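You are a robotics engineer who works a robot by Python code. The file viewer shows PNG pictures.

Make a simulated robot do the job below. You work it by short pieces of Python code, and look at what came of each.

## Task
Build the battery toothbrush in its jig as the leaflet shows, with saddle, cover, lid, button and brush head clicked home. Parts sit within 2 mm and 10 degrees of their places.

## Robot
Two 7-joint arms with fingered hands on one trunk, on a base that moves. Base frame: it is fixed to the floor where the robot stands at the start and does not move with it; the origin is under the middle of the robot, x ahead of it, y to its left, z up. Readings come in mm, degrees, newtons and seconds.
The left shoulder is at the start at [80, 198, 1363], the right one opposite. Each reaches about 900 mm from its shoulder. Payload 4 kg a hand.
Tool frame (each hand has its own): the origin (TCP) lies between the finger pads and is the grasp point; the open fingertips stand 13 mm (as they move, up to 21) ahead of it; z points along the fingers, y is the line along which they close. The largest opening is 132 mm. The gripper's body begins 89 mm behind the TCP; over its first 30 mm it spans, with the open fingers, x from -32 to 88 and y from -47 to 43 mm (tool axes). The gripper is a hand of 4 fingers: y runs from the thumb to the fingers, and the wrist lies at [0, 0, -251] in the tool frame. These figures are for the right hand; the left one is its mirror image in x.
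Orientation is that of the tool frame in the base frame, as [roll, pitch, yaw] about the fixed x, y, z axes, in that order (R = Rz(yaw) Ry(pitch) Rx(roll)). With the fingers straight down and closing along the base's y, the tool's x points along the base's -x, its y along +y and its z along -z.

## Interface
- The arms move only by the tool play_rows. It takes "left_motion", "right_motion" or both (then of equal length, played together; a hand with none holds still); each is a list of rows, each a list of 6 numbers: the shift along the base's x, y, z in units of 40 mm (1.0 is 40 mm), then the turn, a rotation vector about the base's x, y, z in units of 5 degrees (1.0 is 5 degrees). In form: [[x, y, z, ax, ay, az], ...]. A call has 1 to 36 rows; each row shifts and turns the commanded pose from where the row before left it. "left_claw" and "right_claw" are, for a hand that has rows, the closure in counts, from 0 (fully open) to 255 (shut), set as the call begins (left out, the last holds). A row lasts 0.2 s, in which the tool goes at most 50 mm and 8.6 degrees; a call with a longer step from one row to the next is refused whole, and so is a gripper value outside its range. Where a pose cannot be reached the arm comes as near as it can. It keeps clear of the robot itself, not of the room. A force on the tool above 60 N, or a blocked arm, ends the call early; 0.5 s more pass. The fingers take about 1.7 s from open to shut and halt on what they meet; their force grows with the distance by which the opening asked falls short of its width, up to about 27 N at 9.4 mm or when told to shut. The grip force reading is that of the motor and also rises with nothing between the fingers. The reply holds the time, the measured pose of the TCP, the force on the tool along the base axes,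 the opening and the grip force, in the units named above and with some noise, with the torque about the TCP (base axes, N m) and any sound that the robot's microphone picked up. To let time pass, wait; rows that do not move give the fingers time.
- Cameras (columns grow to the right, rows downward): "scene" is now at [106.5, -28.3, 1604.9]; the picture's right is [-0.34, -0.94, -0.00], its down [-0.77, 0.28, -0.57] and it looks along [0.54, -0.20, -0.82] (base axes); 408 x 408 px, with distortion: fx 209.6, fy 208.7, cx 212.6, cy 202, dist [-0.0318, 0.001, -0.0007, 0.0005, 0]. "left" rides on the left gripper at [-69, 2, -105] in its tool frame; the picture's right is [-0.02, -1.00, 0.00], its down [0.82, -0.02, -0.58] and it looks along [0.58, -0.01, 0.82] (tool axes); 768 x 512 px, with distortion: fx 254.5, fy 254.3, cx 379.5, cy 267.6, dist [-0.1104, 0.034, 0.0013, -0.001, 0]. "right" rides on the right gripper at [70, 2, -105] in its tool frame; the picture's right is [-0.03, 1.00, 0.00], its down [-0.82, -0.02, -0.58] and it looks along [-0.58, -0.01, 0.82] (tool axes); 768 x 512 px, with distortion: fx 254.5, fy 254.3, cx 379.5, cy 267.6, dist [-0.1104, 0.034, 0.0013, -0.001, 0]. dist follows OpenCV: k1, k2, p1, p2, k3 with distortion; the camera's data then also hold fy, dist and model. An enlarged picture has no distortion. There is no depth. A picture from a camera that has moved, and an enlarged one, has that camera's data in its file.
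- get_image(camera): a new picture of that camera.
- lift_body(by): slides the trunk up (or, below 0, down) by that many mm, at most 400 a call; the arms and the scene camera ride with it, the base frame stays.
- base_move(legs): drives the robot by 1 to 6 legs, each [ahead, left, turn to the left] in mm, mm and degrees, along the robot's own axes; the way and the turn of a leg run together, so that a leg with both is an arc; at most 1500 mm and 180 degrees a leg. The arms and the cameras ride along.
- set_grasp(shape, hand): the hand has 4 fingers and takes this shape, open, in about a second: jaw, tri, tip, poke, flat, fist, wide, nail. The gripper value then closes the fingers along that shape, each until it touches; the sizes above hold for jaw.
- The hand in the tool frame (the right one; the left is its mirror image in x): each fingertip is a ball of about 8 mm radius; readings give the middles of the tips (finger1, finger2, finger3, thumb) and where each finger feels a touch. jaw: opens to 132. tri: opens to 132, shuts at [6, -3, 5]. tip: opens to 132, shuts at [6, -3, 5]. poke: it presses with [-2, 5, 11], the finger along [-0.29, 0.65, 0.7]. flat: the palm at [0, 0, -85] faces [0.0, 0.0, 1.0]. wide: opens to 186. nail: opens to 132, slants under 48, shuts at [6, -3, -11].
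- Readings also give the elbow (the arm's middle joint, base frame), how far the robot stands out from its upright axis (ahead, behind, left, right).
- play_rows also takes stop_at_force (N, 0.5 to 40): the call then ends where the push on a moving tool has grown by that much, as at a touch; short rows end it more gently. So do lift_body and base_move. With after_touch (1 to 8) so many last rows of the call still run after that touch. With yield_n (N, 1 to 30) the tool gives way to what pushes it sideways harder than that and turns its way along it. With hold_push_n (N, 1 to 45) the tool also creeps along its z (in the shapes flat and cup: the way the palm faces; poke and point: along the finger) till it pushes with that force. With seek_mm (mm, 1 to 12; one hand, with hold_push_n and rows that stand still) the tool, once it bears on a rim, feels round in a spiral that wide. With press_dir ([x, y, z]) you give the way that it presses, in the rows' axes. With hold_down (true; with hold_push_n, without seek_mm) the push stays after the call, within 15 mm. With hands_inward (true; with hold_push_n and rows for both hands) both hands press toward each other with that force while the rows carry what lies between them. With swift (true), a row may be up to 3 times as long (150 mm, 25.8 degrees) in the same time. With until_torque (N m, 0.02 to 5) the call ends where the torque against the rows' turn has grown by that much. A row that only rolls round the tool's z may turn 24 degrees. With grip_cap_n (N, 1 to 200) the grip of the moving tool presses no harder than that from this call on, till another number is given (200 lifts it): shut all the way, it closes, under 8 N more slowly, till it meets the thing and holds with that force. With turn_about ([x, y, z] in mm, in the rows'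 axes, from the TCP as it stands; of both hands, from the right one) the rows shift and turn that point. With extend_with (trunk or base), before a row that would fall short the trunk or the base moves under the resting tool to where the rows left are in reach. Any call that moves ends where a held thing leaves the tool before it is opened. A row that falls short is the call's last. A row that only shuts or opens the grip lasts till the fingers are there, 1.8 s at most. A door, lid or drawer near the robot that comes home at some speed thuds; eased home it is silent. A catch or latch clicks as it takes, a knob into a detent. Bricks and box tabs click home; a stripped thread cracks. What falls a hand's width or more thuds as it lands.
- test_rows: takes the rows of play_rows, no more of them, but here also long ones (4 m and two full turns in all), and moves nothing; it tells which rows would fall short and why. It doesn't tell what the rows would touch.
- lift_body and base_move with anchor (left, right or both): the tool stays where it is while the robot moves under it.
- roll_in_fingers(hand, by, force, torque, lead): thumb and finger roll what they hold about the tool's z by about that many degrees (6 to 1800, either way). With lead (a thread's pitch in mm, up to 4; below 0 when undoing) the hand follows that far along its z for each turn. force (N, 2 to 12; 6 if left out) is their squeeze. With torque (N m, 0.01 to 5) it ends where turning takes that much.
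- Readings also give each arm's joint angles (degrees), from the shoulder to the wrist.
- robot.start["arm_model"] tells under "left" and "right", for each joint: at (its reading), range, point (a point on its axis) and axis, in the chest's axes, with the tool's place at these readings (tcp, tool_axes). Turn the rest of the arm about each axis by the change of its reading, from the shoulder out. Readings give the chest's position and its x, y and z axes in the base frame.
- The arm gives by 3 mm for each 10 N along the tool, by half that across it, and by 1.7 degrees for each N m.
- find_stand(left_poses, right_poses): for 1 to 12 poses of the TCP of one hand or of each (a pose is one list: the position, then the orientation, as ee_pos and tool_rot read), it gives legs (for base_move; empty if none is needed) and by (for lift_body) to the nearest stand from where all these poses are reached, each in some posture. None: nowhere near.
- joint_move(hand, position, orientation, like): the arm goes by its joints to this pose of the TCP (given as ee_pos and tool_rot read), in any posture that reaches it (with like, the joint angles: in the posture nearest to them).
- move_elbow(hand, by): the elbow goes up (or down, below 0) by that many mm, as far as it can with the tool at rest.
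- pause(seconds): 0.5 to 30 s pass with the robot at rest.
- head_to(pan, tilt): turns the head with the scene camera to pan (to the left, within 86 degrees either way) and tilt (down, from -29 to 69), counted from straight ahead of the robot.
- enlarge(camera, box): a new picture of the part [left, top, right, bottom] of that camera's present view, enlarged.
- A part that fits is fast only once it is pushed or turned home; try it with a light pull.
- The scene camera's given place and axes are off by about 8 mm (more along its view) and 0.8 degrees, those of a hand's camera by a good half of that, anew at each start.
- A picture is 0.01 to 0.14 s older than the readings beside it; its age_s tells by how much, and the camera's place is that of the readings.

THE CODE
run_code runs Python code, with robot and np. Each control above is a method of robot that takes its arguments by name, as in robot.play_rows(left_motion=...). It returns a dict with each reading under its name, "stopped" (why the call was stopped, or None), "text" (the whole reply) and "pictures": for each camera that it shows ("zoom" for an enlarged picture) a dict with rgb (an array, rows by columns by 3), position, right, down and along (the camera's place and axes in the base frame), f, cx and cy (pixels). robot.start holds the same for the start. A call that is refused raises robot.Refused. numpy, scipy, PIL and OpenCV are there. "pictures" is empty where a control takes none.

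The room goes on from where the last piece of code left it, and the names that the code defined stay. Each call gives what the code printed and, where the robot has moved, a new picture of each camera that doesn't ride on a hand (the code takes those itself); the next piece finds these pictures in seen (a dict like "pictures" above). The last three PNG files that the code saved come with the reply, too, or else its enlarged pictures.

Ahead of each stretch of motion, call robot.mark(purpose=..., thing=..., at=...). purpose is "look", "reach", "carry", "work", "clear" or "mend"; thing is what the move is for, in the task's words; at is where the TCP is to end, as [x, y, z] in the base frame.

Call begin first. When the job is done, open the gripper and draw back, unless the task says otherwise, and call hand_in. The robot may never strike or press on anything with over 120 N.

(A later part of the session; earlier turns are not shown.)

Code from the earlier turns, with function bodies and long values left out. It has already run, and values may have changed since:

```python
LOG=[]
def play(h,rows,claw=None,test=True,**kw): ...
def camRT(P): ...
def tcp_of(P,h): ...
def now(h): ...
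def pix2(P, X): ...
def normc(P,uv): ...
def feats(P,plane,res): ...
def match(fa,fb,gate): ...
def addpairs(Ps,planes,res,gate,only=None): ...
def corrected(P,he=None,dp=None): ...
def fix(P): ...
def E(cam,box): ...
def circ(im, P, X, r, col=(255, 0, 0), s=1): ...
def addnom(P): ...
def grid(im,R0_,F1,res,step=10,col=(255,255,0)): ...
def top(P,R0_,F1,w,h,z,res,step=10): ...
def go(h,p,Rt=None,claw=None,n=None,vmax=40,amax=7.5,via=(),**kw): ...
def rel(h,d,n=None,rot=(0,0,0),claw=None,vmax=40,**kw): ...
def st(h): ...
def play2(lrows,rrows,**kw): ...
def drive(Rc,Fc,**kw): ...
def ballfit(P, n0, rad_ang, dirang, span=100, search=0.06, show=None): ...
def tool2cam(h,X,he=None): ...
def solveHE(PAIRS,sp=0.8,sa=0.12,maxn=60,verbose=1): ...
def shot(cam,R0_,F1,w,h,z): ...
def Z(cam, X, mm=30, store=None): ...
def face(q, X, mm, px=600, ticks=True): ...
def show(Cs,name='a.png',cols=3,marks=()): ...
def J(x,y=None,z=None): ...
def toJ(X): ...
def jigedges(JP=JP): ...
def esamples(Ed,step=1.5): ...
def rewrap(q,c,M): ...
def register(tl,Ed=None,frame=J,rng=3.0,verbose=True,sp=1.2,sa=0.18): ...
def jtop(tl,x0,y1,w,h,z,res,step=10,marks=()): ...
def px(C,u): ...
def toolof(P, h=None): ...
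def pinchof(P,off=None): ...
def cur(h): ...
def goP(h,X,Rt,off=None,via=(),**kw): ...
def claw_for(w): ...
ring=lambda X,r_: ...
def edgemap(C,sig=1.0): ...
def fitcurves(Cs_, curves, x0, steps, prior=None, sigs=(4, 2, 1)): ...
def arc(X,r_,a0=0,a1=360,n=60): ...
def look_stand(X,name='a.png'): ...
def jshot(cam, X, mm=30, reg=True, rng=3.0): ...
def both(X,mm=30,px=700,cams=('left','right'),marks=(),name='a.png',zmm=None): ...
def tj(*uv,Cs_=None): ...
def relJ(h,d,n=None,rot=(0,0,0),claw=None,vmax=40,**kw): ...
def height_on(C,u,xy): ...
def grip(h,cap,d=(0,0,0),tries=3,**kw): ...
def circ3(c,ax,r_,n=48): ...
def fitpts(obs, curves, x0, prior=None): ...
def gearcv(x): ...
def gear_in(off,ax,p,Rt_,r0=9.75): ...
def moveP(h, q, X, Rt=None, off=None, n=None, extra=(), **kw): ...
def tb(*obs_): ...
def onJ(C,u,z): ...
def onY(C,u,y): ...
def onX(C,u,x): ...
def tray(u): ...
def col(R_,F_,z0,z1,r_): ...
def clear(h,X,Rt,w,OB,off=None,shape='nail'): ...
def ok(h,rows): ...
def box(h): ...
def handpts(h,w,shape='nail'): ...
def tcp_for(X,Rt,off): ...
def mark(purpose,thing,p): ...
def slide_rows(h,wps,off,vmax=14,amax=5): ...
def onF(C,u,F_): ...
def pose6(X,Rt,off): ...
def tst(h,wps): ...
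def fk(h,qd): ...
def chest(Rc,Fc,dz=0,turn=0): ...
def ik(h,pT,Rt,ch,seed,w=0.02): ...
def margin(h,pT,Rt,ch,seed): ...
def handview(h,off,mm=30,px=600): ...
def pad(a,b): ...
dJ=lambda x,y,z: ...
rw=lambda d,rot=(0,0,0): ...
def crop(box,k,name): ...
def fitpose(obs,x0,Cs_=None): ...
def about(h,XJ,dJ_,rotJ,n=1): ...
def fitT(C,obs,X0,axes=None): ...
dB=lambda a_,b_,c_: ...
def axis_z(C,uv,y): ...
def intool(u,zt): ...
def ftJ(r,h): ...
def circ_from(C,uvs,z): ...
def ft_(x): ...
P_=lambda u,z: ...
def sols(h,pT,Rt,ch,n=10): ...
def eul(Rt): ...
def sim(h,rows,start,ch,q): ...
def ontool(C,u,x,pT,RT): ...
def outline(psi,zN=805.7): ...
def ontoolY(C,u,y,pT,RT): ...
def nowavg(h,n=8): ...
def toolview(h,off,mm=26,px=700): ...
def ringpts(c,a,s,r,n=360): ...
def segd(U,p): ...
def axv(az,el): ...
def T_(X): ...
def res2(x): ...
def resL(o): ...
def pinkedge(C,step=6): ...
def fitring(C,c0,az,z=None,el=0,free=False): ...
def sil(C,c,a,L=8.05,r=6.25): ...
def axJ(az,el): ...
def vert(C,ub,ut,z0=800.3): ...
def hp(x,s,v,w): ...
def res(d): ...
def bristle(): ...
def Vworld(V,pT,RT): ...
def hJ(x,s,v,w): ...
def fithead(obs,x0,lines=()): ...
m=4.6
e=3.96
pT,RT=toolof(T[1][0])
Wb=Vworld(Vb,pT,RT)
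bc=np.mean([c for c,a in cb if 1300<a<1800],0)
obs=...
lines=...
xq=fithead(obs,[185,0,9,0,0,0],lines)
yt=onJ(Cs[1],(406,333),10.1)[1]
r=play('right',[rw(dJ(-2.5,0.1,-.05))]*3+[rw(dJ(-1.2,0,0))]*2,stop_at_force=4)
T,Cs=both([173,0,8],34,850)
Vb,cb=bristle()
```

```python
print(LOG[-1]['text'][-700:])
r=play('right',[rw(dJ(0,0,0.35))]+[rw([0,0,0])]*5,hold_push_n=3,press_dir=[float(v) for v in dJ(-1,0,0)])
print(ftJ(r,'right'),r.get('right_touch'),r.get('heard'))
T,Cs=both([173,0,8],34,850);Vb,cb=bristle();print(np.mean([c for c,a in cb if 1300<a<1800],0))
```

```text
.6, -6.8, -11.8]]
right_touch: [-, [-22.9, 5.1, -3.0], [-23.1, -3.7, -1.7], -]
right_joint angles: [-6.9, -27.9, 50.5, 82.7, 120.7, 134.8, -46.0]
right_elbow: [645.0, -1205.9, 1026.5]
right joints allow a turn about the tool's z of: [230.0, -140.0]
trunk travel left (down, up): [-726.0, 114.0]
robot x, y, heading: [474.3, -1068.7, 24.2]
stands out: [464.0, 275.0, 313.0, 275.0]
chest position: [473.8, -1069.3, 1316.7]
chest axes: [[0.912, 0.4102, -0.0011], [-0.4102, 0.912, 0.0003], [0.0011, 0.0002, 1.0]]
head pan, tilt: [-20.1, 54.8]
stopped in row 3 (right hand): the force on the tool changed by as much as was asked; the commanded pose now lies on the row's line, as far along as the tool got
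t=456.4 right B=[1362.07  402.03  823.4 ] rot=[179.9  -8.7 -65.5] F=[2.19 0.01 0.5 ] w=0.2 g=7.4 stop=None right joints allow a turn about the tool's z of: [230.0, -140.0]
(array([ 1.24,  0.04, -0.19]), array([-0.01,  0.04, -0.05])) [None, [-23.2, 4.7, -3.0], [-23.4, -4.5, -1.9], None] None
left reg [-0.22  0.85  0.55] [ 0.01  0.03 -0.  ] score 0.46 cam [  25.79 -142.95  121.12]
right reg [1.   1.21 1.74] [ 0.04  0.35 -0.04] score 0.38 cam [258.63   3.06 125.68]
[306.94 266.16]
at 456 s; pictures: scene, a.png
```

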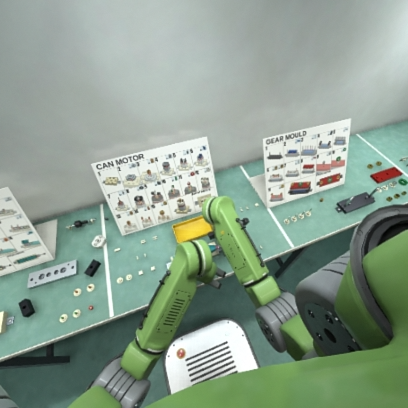

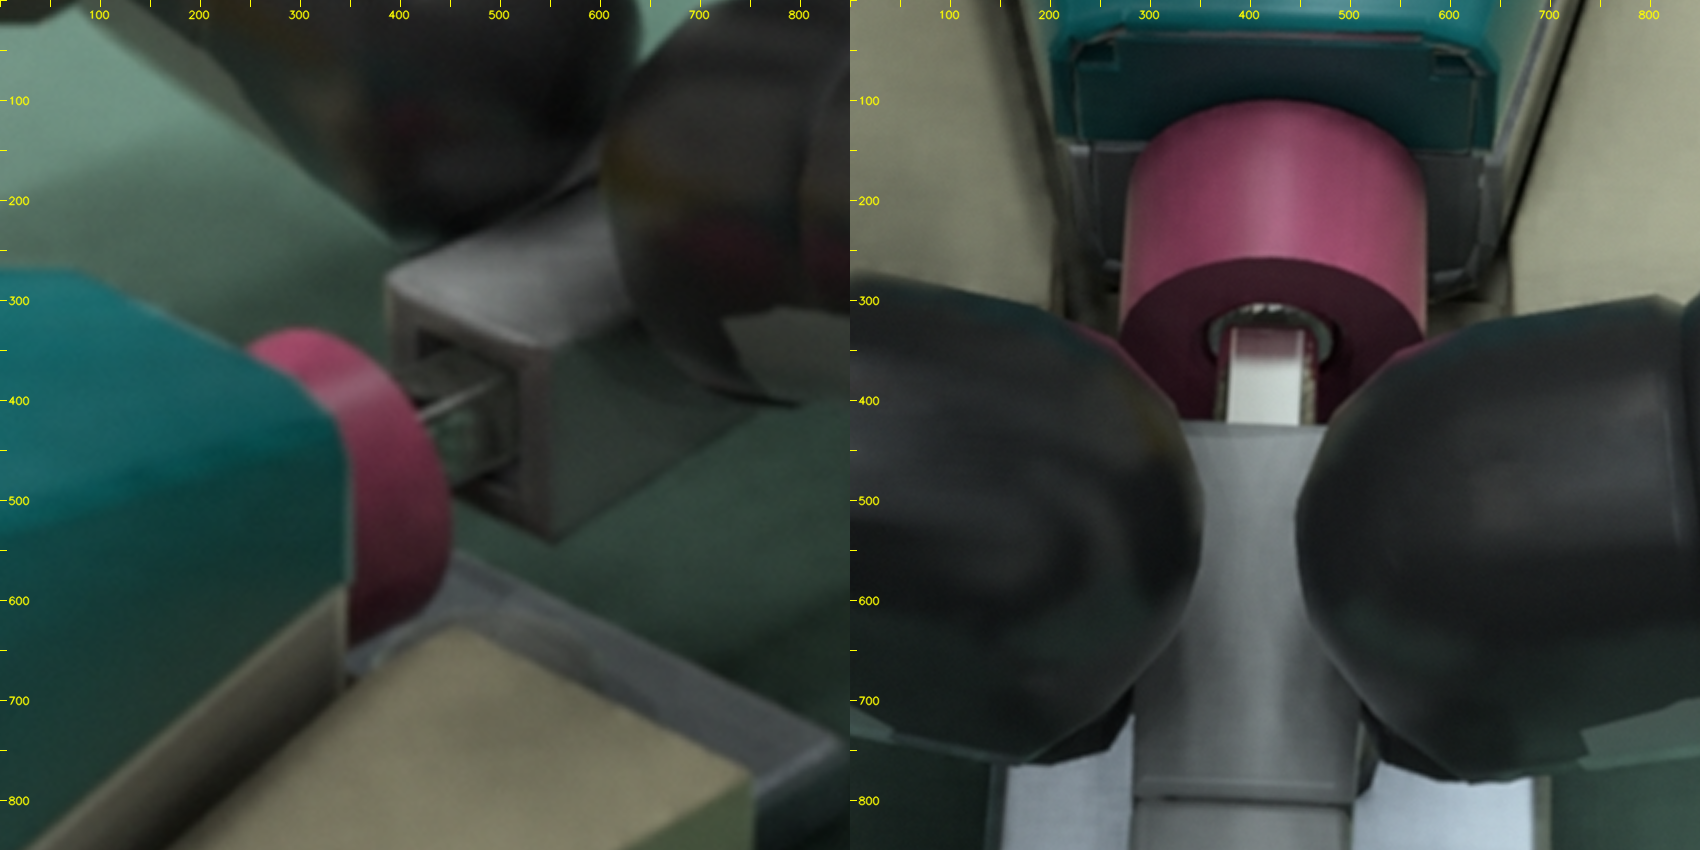

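```python
PD=[float(v) for v in dJ(-1,0,0)]
r=play('right',[rw([0,0,0])]*2,claw=255,grip_cap_n=16)
r=play('right',[rw([0,0,0])]*7,hold_push_n=8,press_dir=PD)
print(ftJ(r,'right'),r.get('right_touch'),r.get('heard'))
T,Cs=both([171,0,8],34,850);Vb,cb=bristle();print(np.mean([c for c,a in cb if 1300<a<1800],0))
```

```text
t=456.9 right B=[1362.11  402.13  823.4 ] rot=[179.9  -8.7 -65.5] F=[2.32 1.05 0.1 ] w=0.2 g=15.9 stop=None right joints allow a turn about the tool's z of: [230.0, -140.0]
t=458.5 right B=[1359.85  402.69  823.1 ] rot=[179.9  -8.7 -65.6] F=[ 5.84 -0.4  -0.1 ] w=0.2 g=16.3 stop=None right joints allow a turn about the tool's z of: [230.0, -140.0]
(array([5.04, 0.44, 0.4 ]), array([0.  , 0.01, 0.02])) [None, [-23.0, 3.6, -3.5], [-23.6, -3.4, -3.0], None] None
left reg [ 0.81 -0.11  0.76] [ 0.14  0.11 -0.1 ] score 0.44 cam [  26.38 -142.97  121.31]
right reg [-0.2   1.76  0.32] [ 0.01  0.15 -0.04] score 0.38 cam [254.64   2.81 126.17]
[306.17 264.89]
at 460 s; pictures: scene, a.png
```

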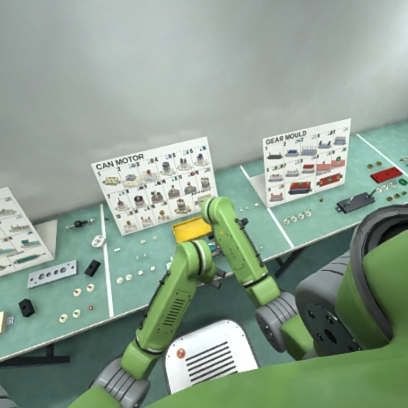

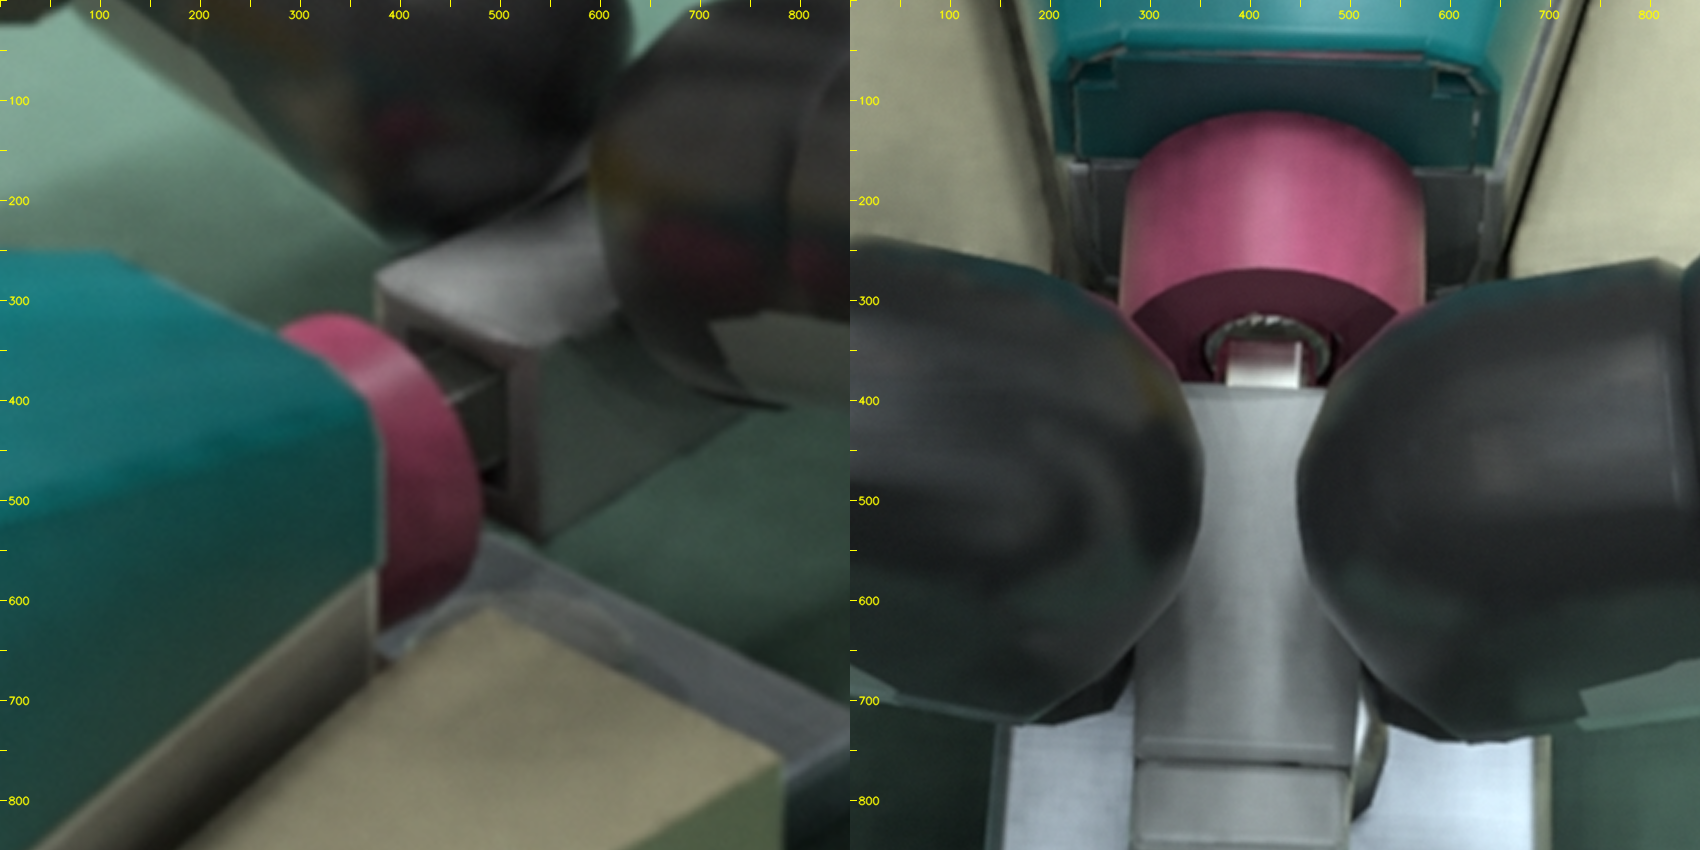

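```python
r=play('right',[rw([0,0,0])]*8,hold_push_n=12,press_dir=PD)
print(ftJ(r,'right'),r.get('right_touch'),r.get('heard'))
T,Cs=both([169,0,8],34,850);Vb,cb=bristle();print(np.mean([c for c,a in cb if 1300<a<1800],0))
```

```text
t=461.4 right B=[1357.93  402.56  823.  ] rot=[180.   -8.8 -65.7] F=[12.14  0.75  1.3 ] w=0.2 g=15.9 stop=None right joints allow a turn about the tool's z of: [230.0, -140.0]
(array([ 9.66, -0.02,  0.95]), array([-0.  ,  0.02, -0.03])) [None, [-23.4, 3.9, -2.4], [-23.3, -3.7, -3.2], None] None
left reg [0.94 0.05 0.89] [ 0.08  0.13 -0.1 ] score 0.45 cam [  27.   -142.92  121.44]
right reg [-0.03  2.25  0.46] [ 0.24 -0.01  0.02] score 0.37 cam [253.12   2.2  126.6 ]
[304.1  262.06]
at 461 s; pictures: scene, a.png
```

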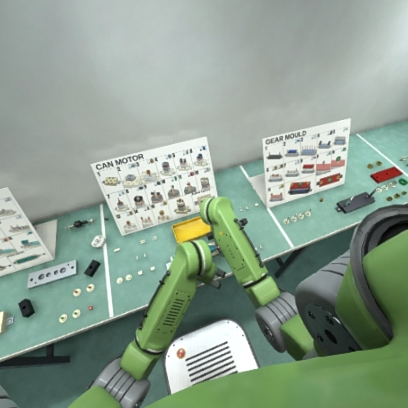

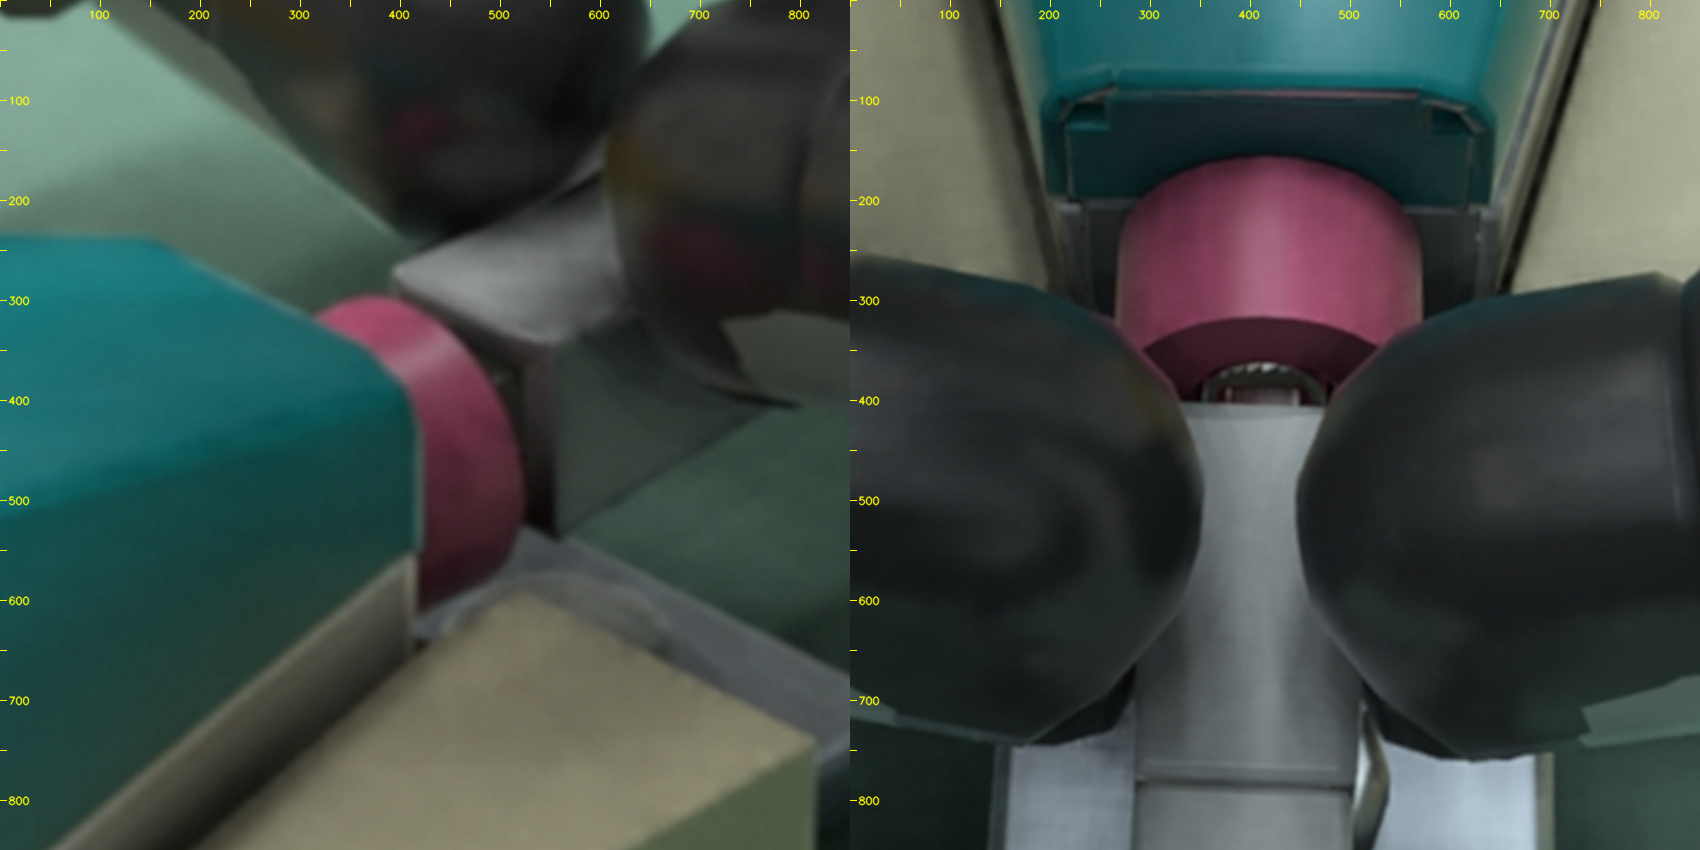

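```python
r=play('right',[rw([0,0,0])]*8,claw=255,grip_cap_n=25,hold_push_n=18,press_dir=PD)
print(ftJ(r,'right'),r.get('right_touch'),r.get('heard'))
T,Cs=both([169,0,8],34,850);Vb,cb=bristle();print(np.mean([c for c,a in cb if 1300<a<1800],0))
```

```text
t=463.2 right B=[1355.09  402.83  823.2 ] rot=[180.   -9.  -65.7] F=[17.64 -0.92  1.  ] w=0.2 g=25.6 stop=None right joints allow a turn about the tool's z of: [230.0, -140.0] | heard: snap
(array([13.24,  0.13,  1.44]), array([0.02, 0.04, 0.04])) [None, [-23.0, 5.0, -2.7], [-22.7, -3.6, -1.9], None] snap
left reg [-0.07  0.52  1.29] [ 0.06  0.12 -0.02] score 0.43 cam [  27.23 -143.33  121.16]
right reg [-0.98  1.96  0.61] [ 0.03  0.06 -0.01] score 0.37 cam [248.45   3.18 126.45]
[299.84 253.17]
at 463 s; pictures: scene, a.png
```

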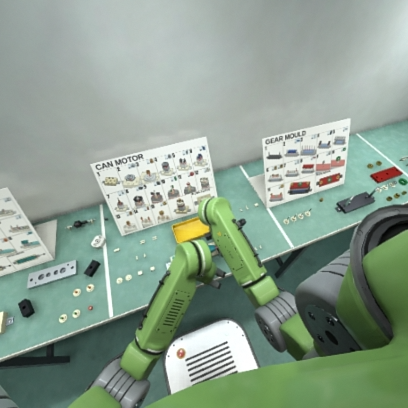

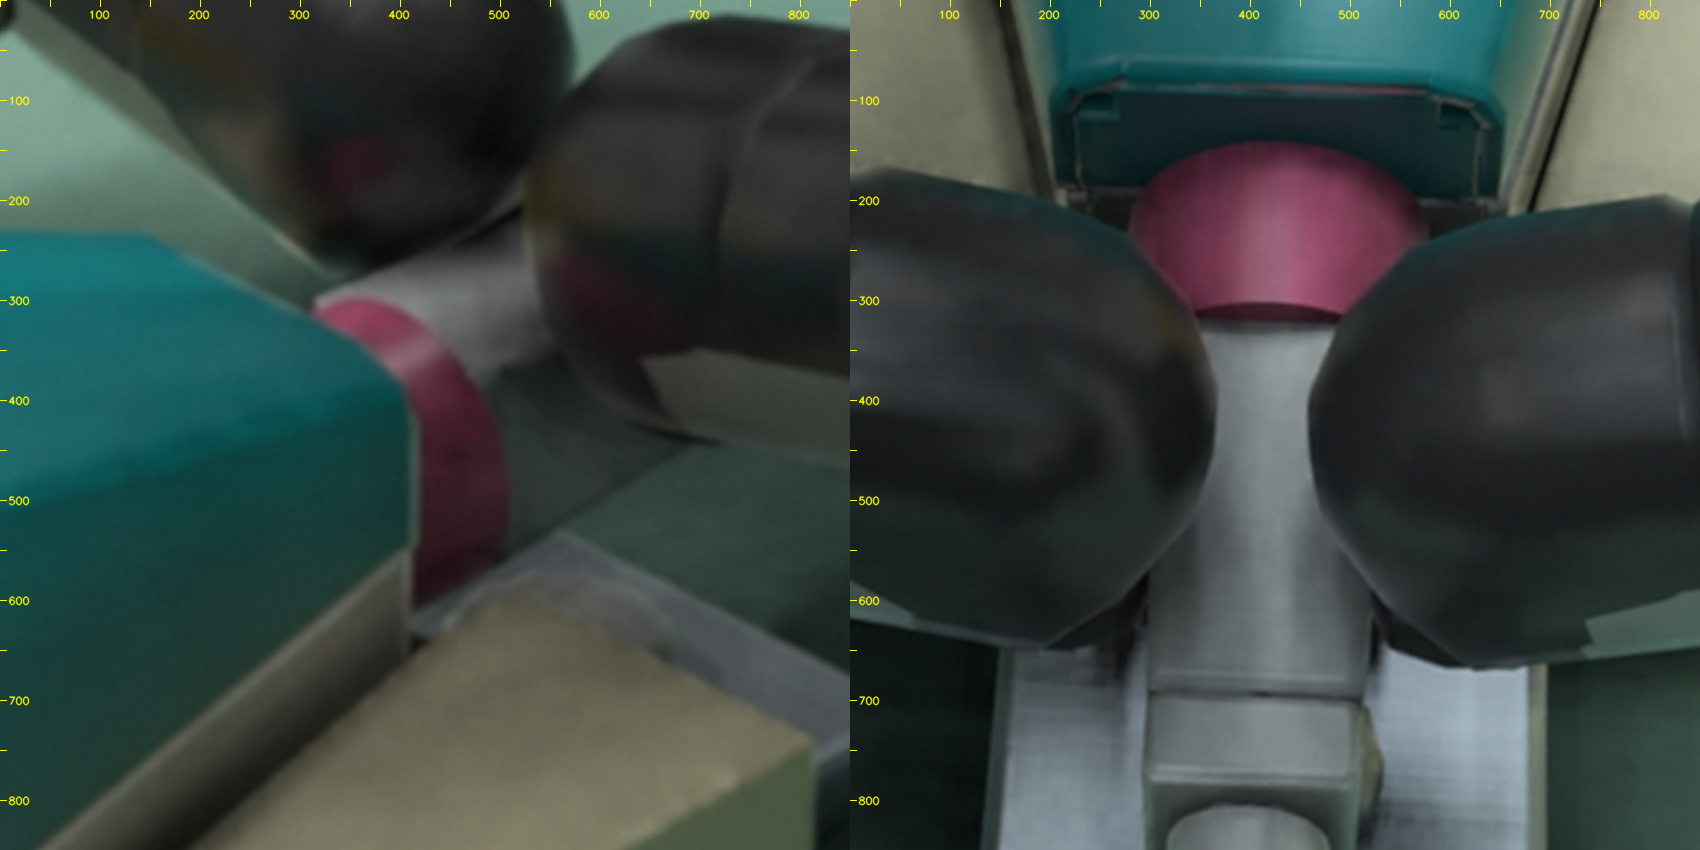

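```python
mark('work','brush head',now('right')[0]+dJ(4,0,0))
r=play('right',[rw(dJ(1.2,0,0))]*2+[rw([0,0,0])]*2);print(ftJ(r,'right'))
r=play('right',[rw(dJ(1,0,0))]*3,stop_at_force=3);print(ftJ(r,'right'),r.get('right_touch'),r.get('heard'))
T,Cs=both([169,0,8],34,850)
```

```text
t=464.1 right B=[1355.09  402.83  823.1 ] rot=[-179.9   -9.1  -65.7] F=[13.38  0.09  2.3 ] w=0.2 g=25.1 stop=None right joints allow a turn about the tool's z of: [230.0, -140.0]
(array([13.54, -0.49,  2.27]), array([-0.  ,  0.07,  0.  ]))
t=464.9 right B=[1355.21  402.34  823.1 ] rot=[-179.9   -8.9  -65.8] F=[6.63 0.89 1.3 ] w=0.2 g=25.2 stop=None right joints allow a turn about the tool's z of: [230.0, -140.0]
(array([6.64, 0.8 , 1.3 ]), array([0.03, 0.03, 0.  ])) [None, [-23.2, 3.7, -3.3], [-23.2, -3.2, -2.6], None] None
left reg [-0.32  0.86  1.52] [-0.01  0.06 -0.05] score 0.44 cam [  26.01 -143.2   121.29]
right reg [-1.14  1.9   0.96] [ 0.1  -0.06 -0.01] score 0.36 cam [248.44   2.5  126.71]
at 465 s; pictures: scene, a.png
```

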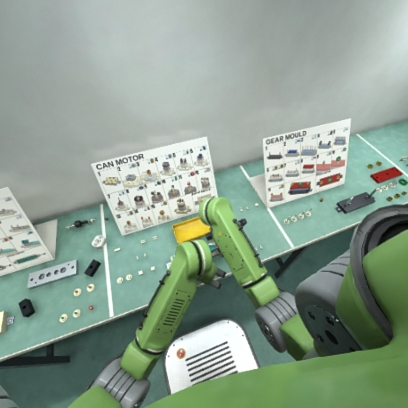

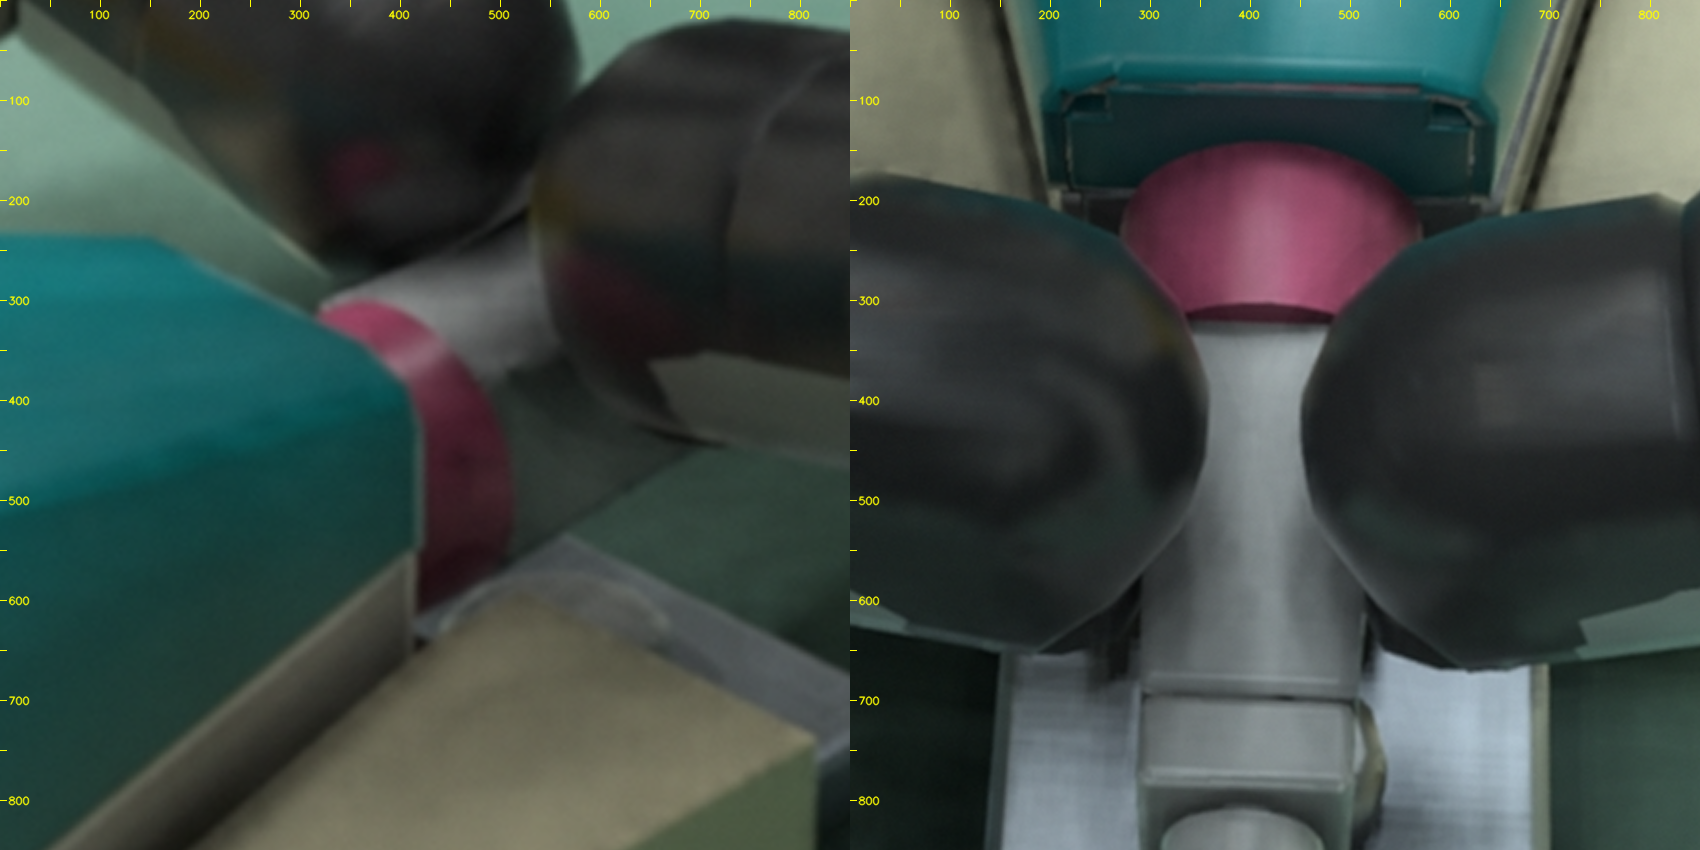

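```python
r=play('right',[rw(dJ(1.6,0,0))]*2+[rw(dJ(1.1,0,0))]*3+[rw([0,0,0])]*2);print(ftJ(r,'right'),r.get('right_touch'),r.get('heard'))
T,Cs=both([169,0,8],34,850)
print('nose top',onJ(Cs[1],(420,82),18))
```

```text
t=466.4 right B=[1357.8   403.27  824.2 ] rot=[-180.    -8.8  -65.5] F=[-4.55 -0.39  0.7 ] w=0.2 g=24.5 stop=None right joints allow a turn about the tool's z of: [230.0, -140.0]
(array([-4.73,  0.3 ,  0.53]), array([-0.  ,  0.04,  0.01])) [None, [-24.0, 3.9, -3.1], [-23.1, -4.3, -1.4], None] None
left reg [0.17 1.04 0.34] [-0.02  0.05 -0.01] score 0.46 cam [  24.44 -142.95  121.11]
right reg [-1.44  2.27 -0.41] [0.11 0.13 0.01] score 0.37 cam [252.15   3.23 125.83]
nose top [159.62  -0.54  18.  ]
at 466 s; pictures: scene, a.png
```

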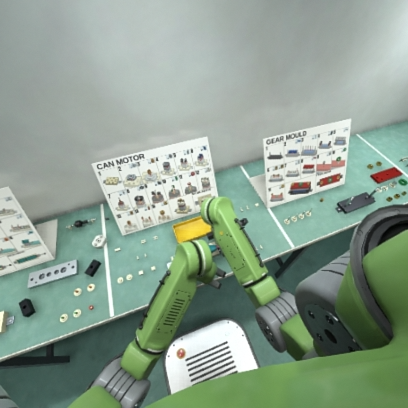

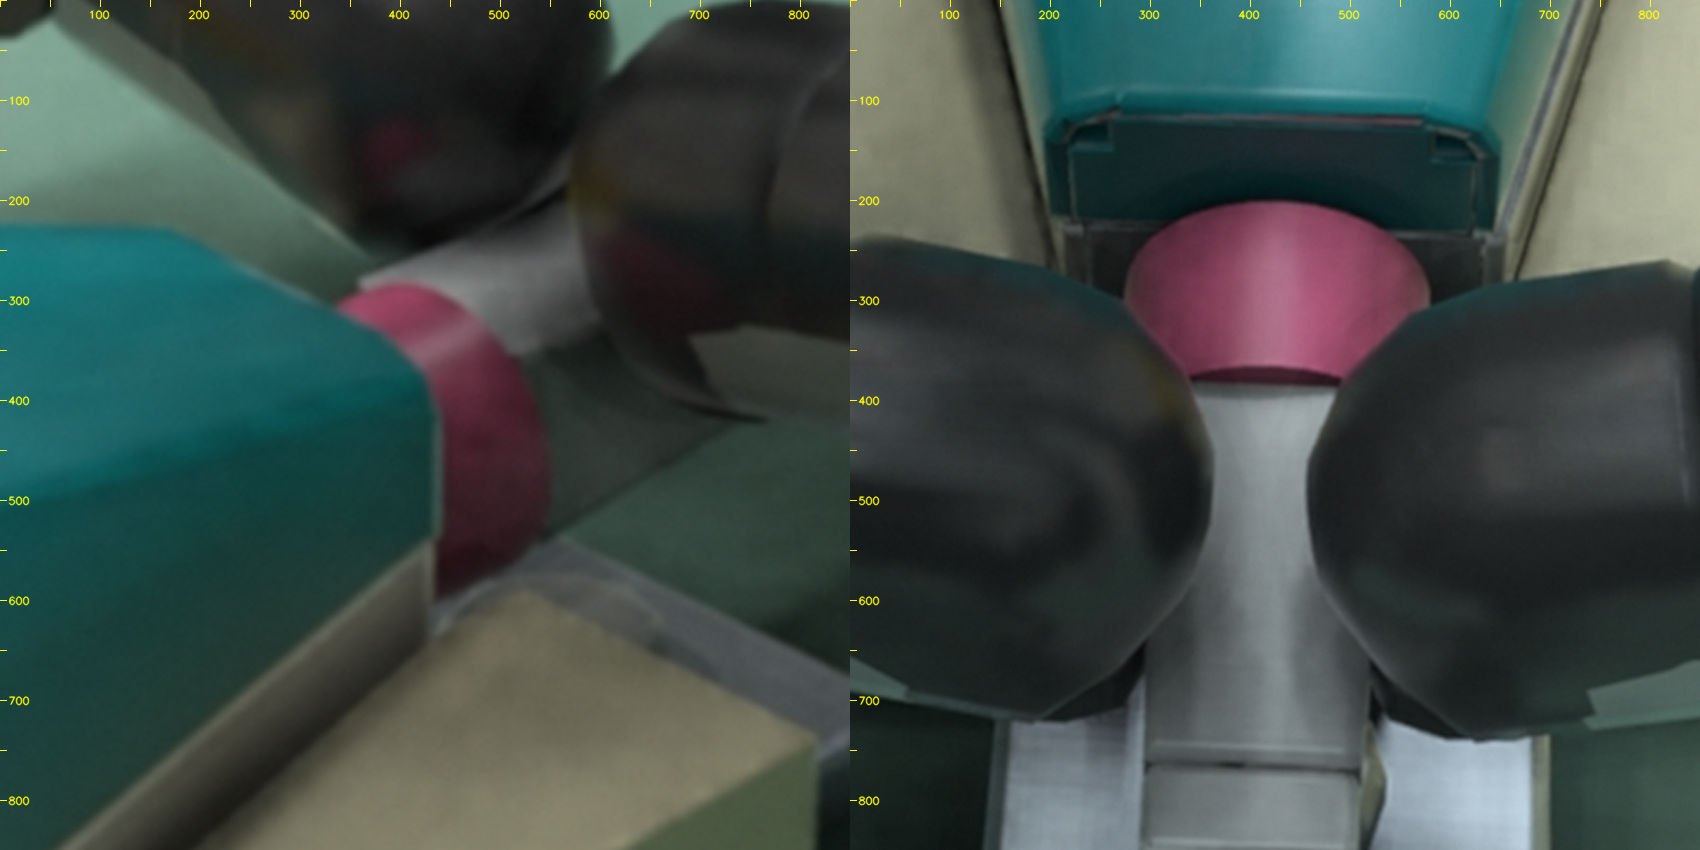

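```python
mark('work','brush head',now('right')[0]+dJ(-2,0.2,0))
r=play('right',[rw(dJ(-1.35,0.07,0))]*3+[rw([0,0,0])]*2);print(ftJ(r,'right'),r.get('heard'))
T,Cs=both([169,0,8],34,850)
Vb,cb=bristle();bc=np.mean([c for c,a in cb if 1300<a<1800],0);pT,RT=toolof(T[1][0]);Wb=Vworld(Vb,pT,RT);print('bristle centre',onJ(Wb,bc,16.5))
```

```text
t=467.5 right B=[1354.2   402.78  824.5 ] rot=[-180.    -8.9  -65.6] F=[ 1.24  0.33 -0.2 ] w=0.2 g=25.4 stop=None right joints allow a turn about the tool's z of: [230.0, -140.0]
(array([0.47, 0.4 , 0.16]), array([ 0.02, -0.03,  0.04])) None
left reg [0.09 0.6  1.12] [ 0.03  0.04 -0.03] score 0.44 cam [  25.5  -143.04  121.28]
right reg [-0.61  2.47  0.03] [-0.07  0.05  0.01] score 0.38 cam [249.01   3.16 126.68]
bristle centre [227.24  -0.59  16.5 ]
at 468 s; pictures: scene, a.png
```

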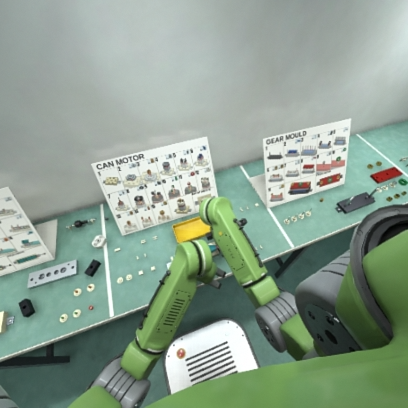

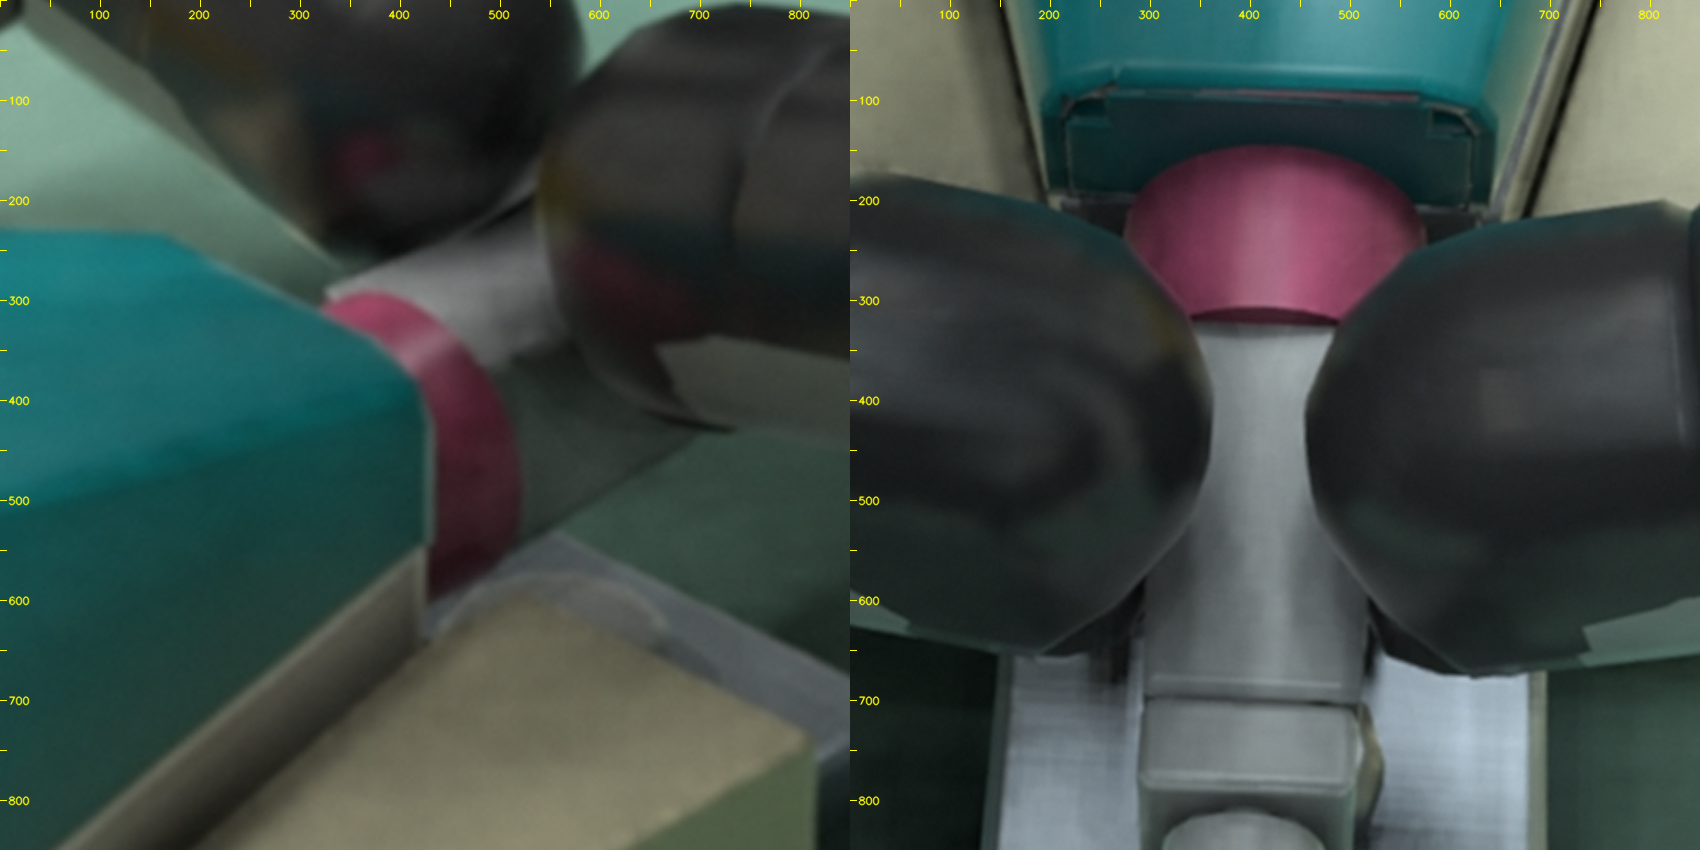

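```python
pr,Rr=now('right')
pE=pr+dJ(45,0,75)
mark('clear','brush head',pE)
r=play('right',[rw([0,0,0])]*2,claw=claw_for(26),grip_cap_n=200)
r=play('right',[rw([0,0,12]),rw(dJ(5,0,20)),rw(dJ(18,0,24)),rw(dJ(22,0,19))])
q=Z('left',J(195,0,8),110);C1=face(q,J(195,0,8),90,900)
q=Z('right',J(195,0,8),110);C2=face(q,J(195,0,8),90,900);show([C1,C2],'a.png')
q=Z('scene',J(115,0,8),270);show([face(q,J(115,0,8),270,1100)],'b.png')
```

```text
t=469.6 right B=[1354.02  402.86  824.6 ] rot=[-180.    -8.9  -65.6] F=[-0.29  1.33  0.1 ] w=25.5 g=0.1 stop=None right joints allow a turn about the tool's z of: [230.0, -140.0]
t=470.8 right B=[1400.26  403.83  898.6 ] rot=[-180.    -8.7  -65.5] F=[-0.57  0.69  0.  ] w=25.5 g=0.1 stop=None right joints allow a turn about the tool's z of: [250.0, -120.0]
at 471 s; pictures: scene, a.png, b.png
```

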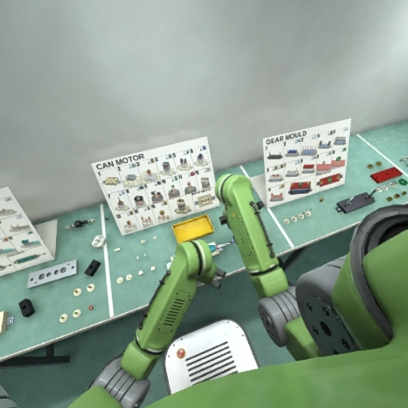

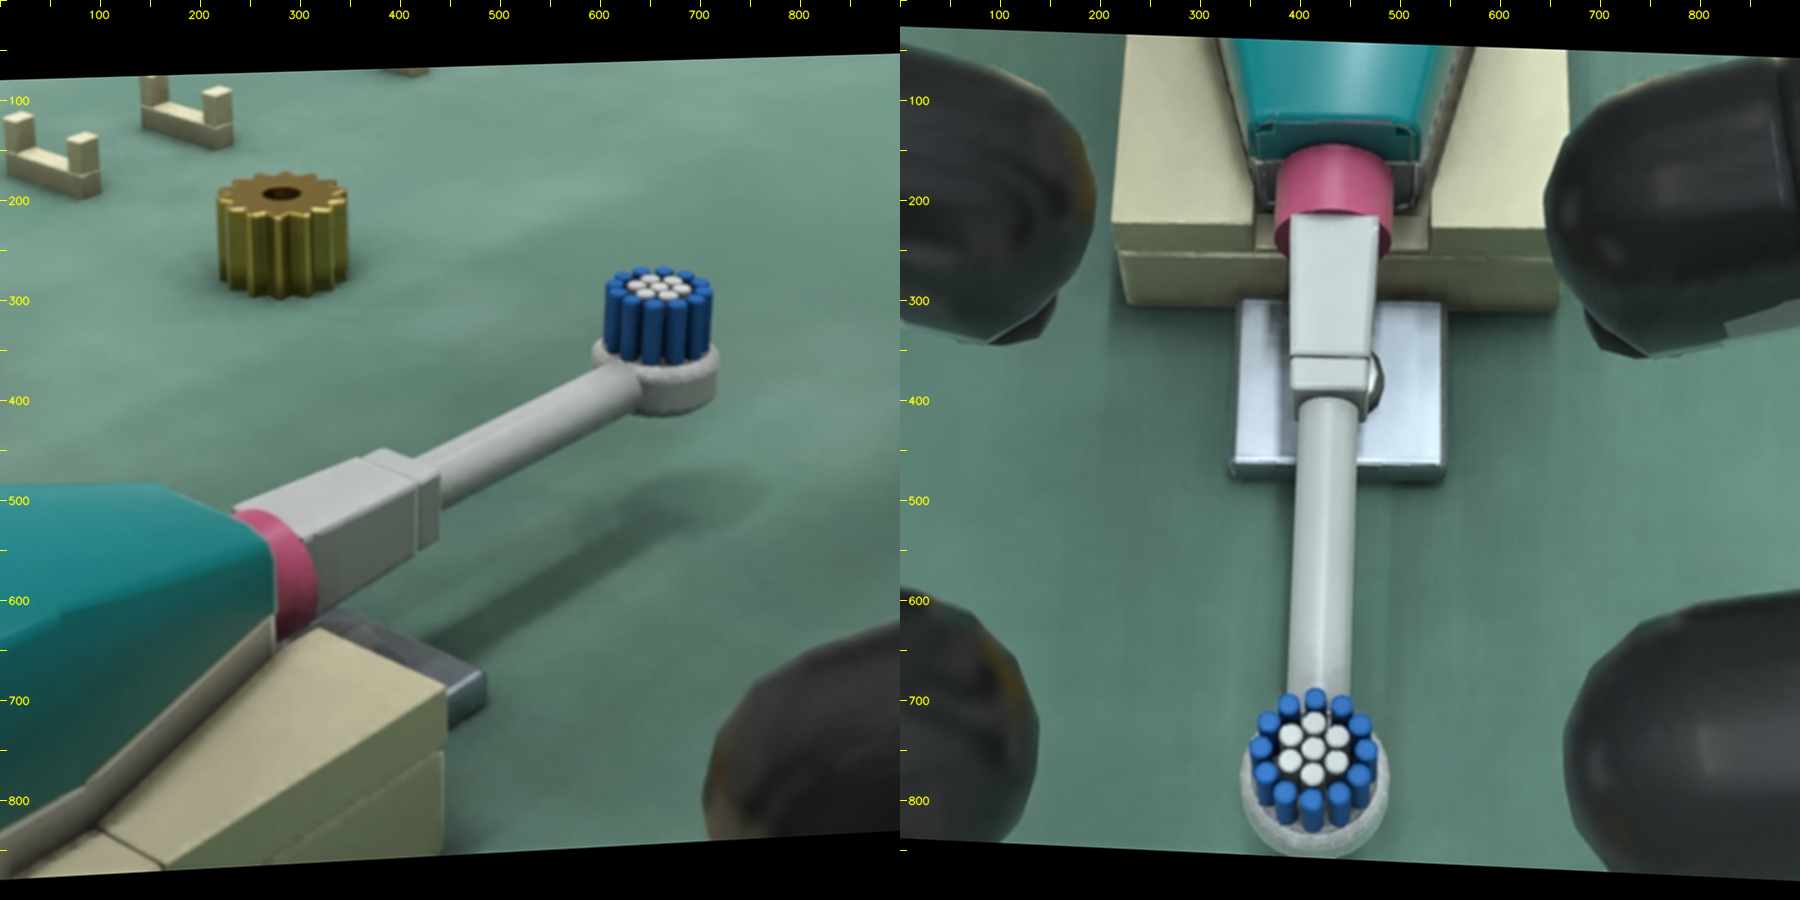

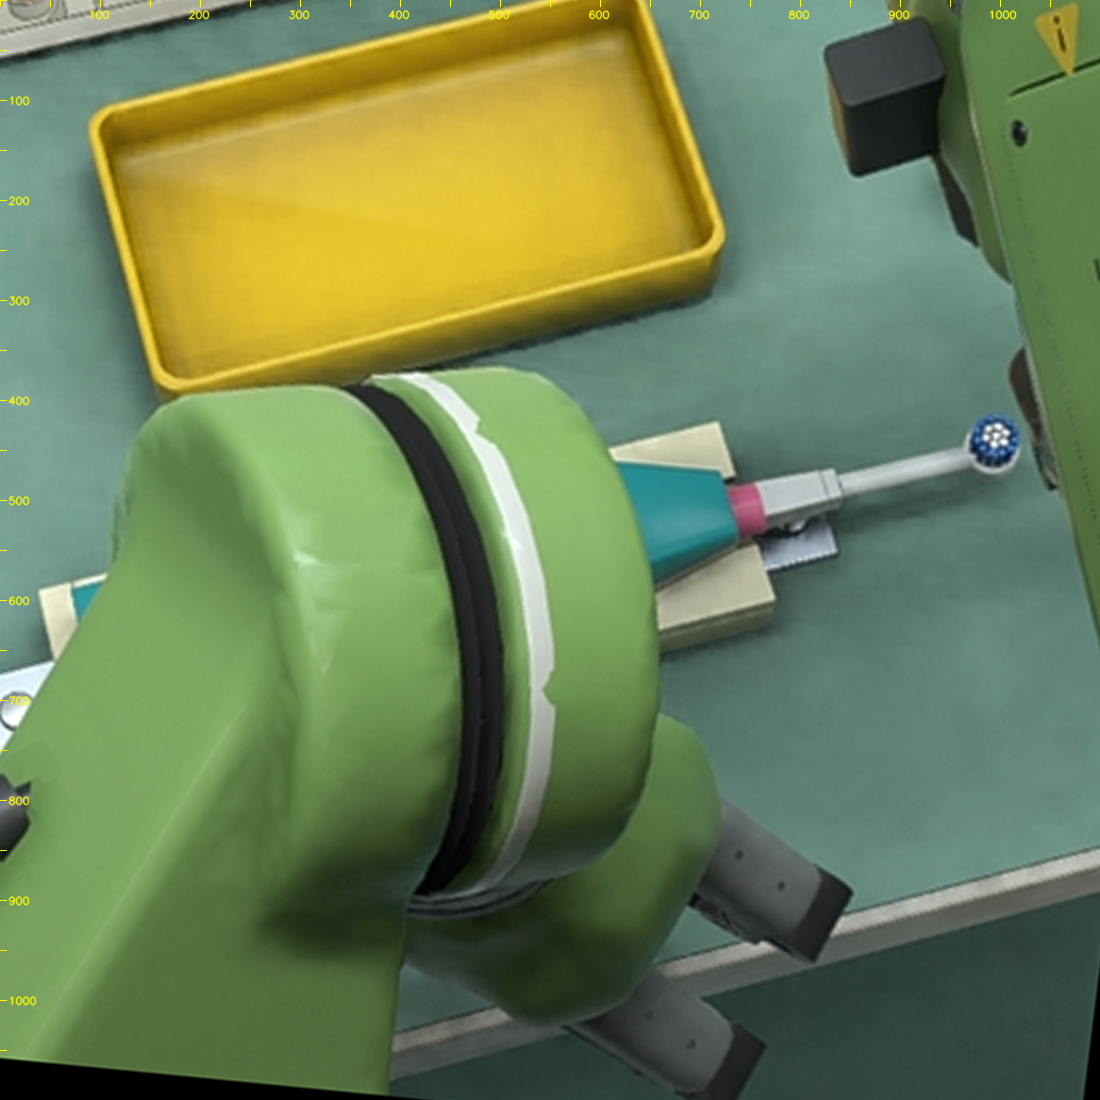

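```python
T,Cs=both([198,0,8],80,900,zmm=100)
```

```text
left reg [0.16 0.7  0.83] [ 0.07  0.02 -0.01] score 0.47 cam [  25.67 -142.99  120.99]
right reg [-1.39  0.97  0.77] [ 0.13  0.02 -0.  ] score 0.62 cam [295.4    3.   200.42]
at 471 s; pictures: a.png
```

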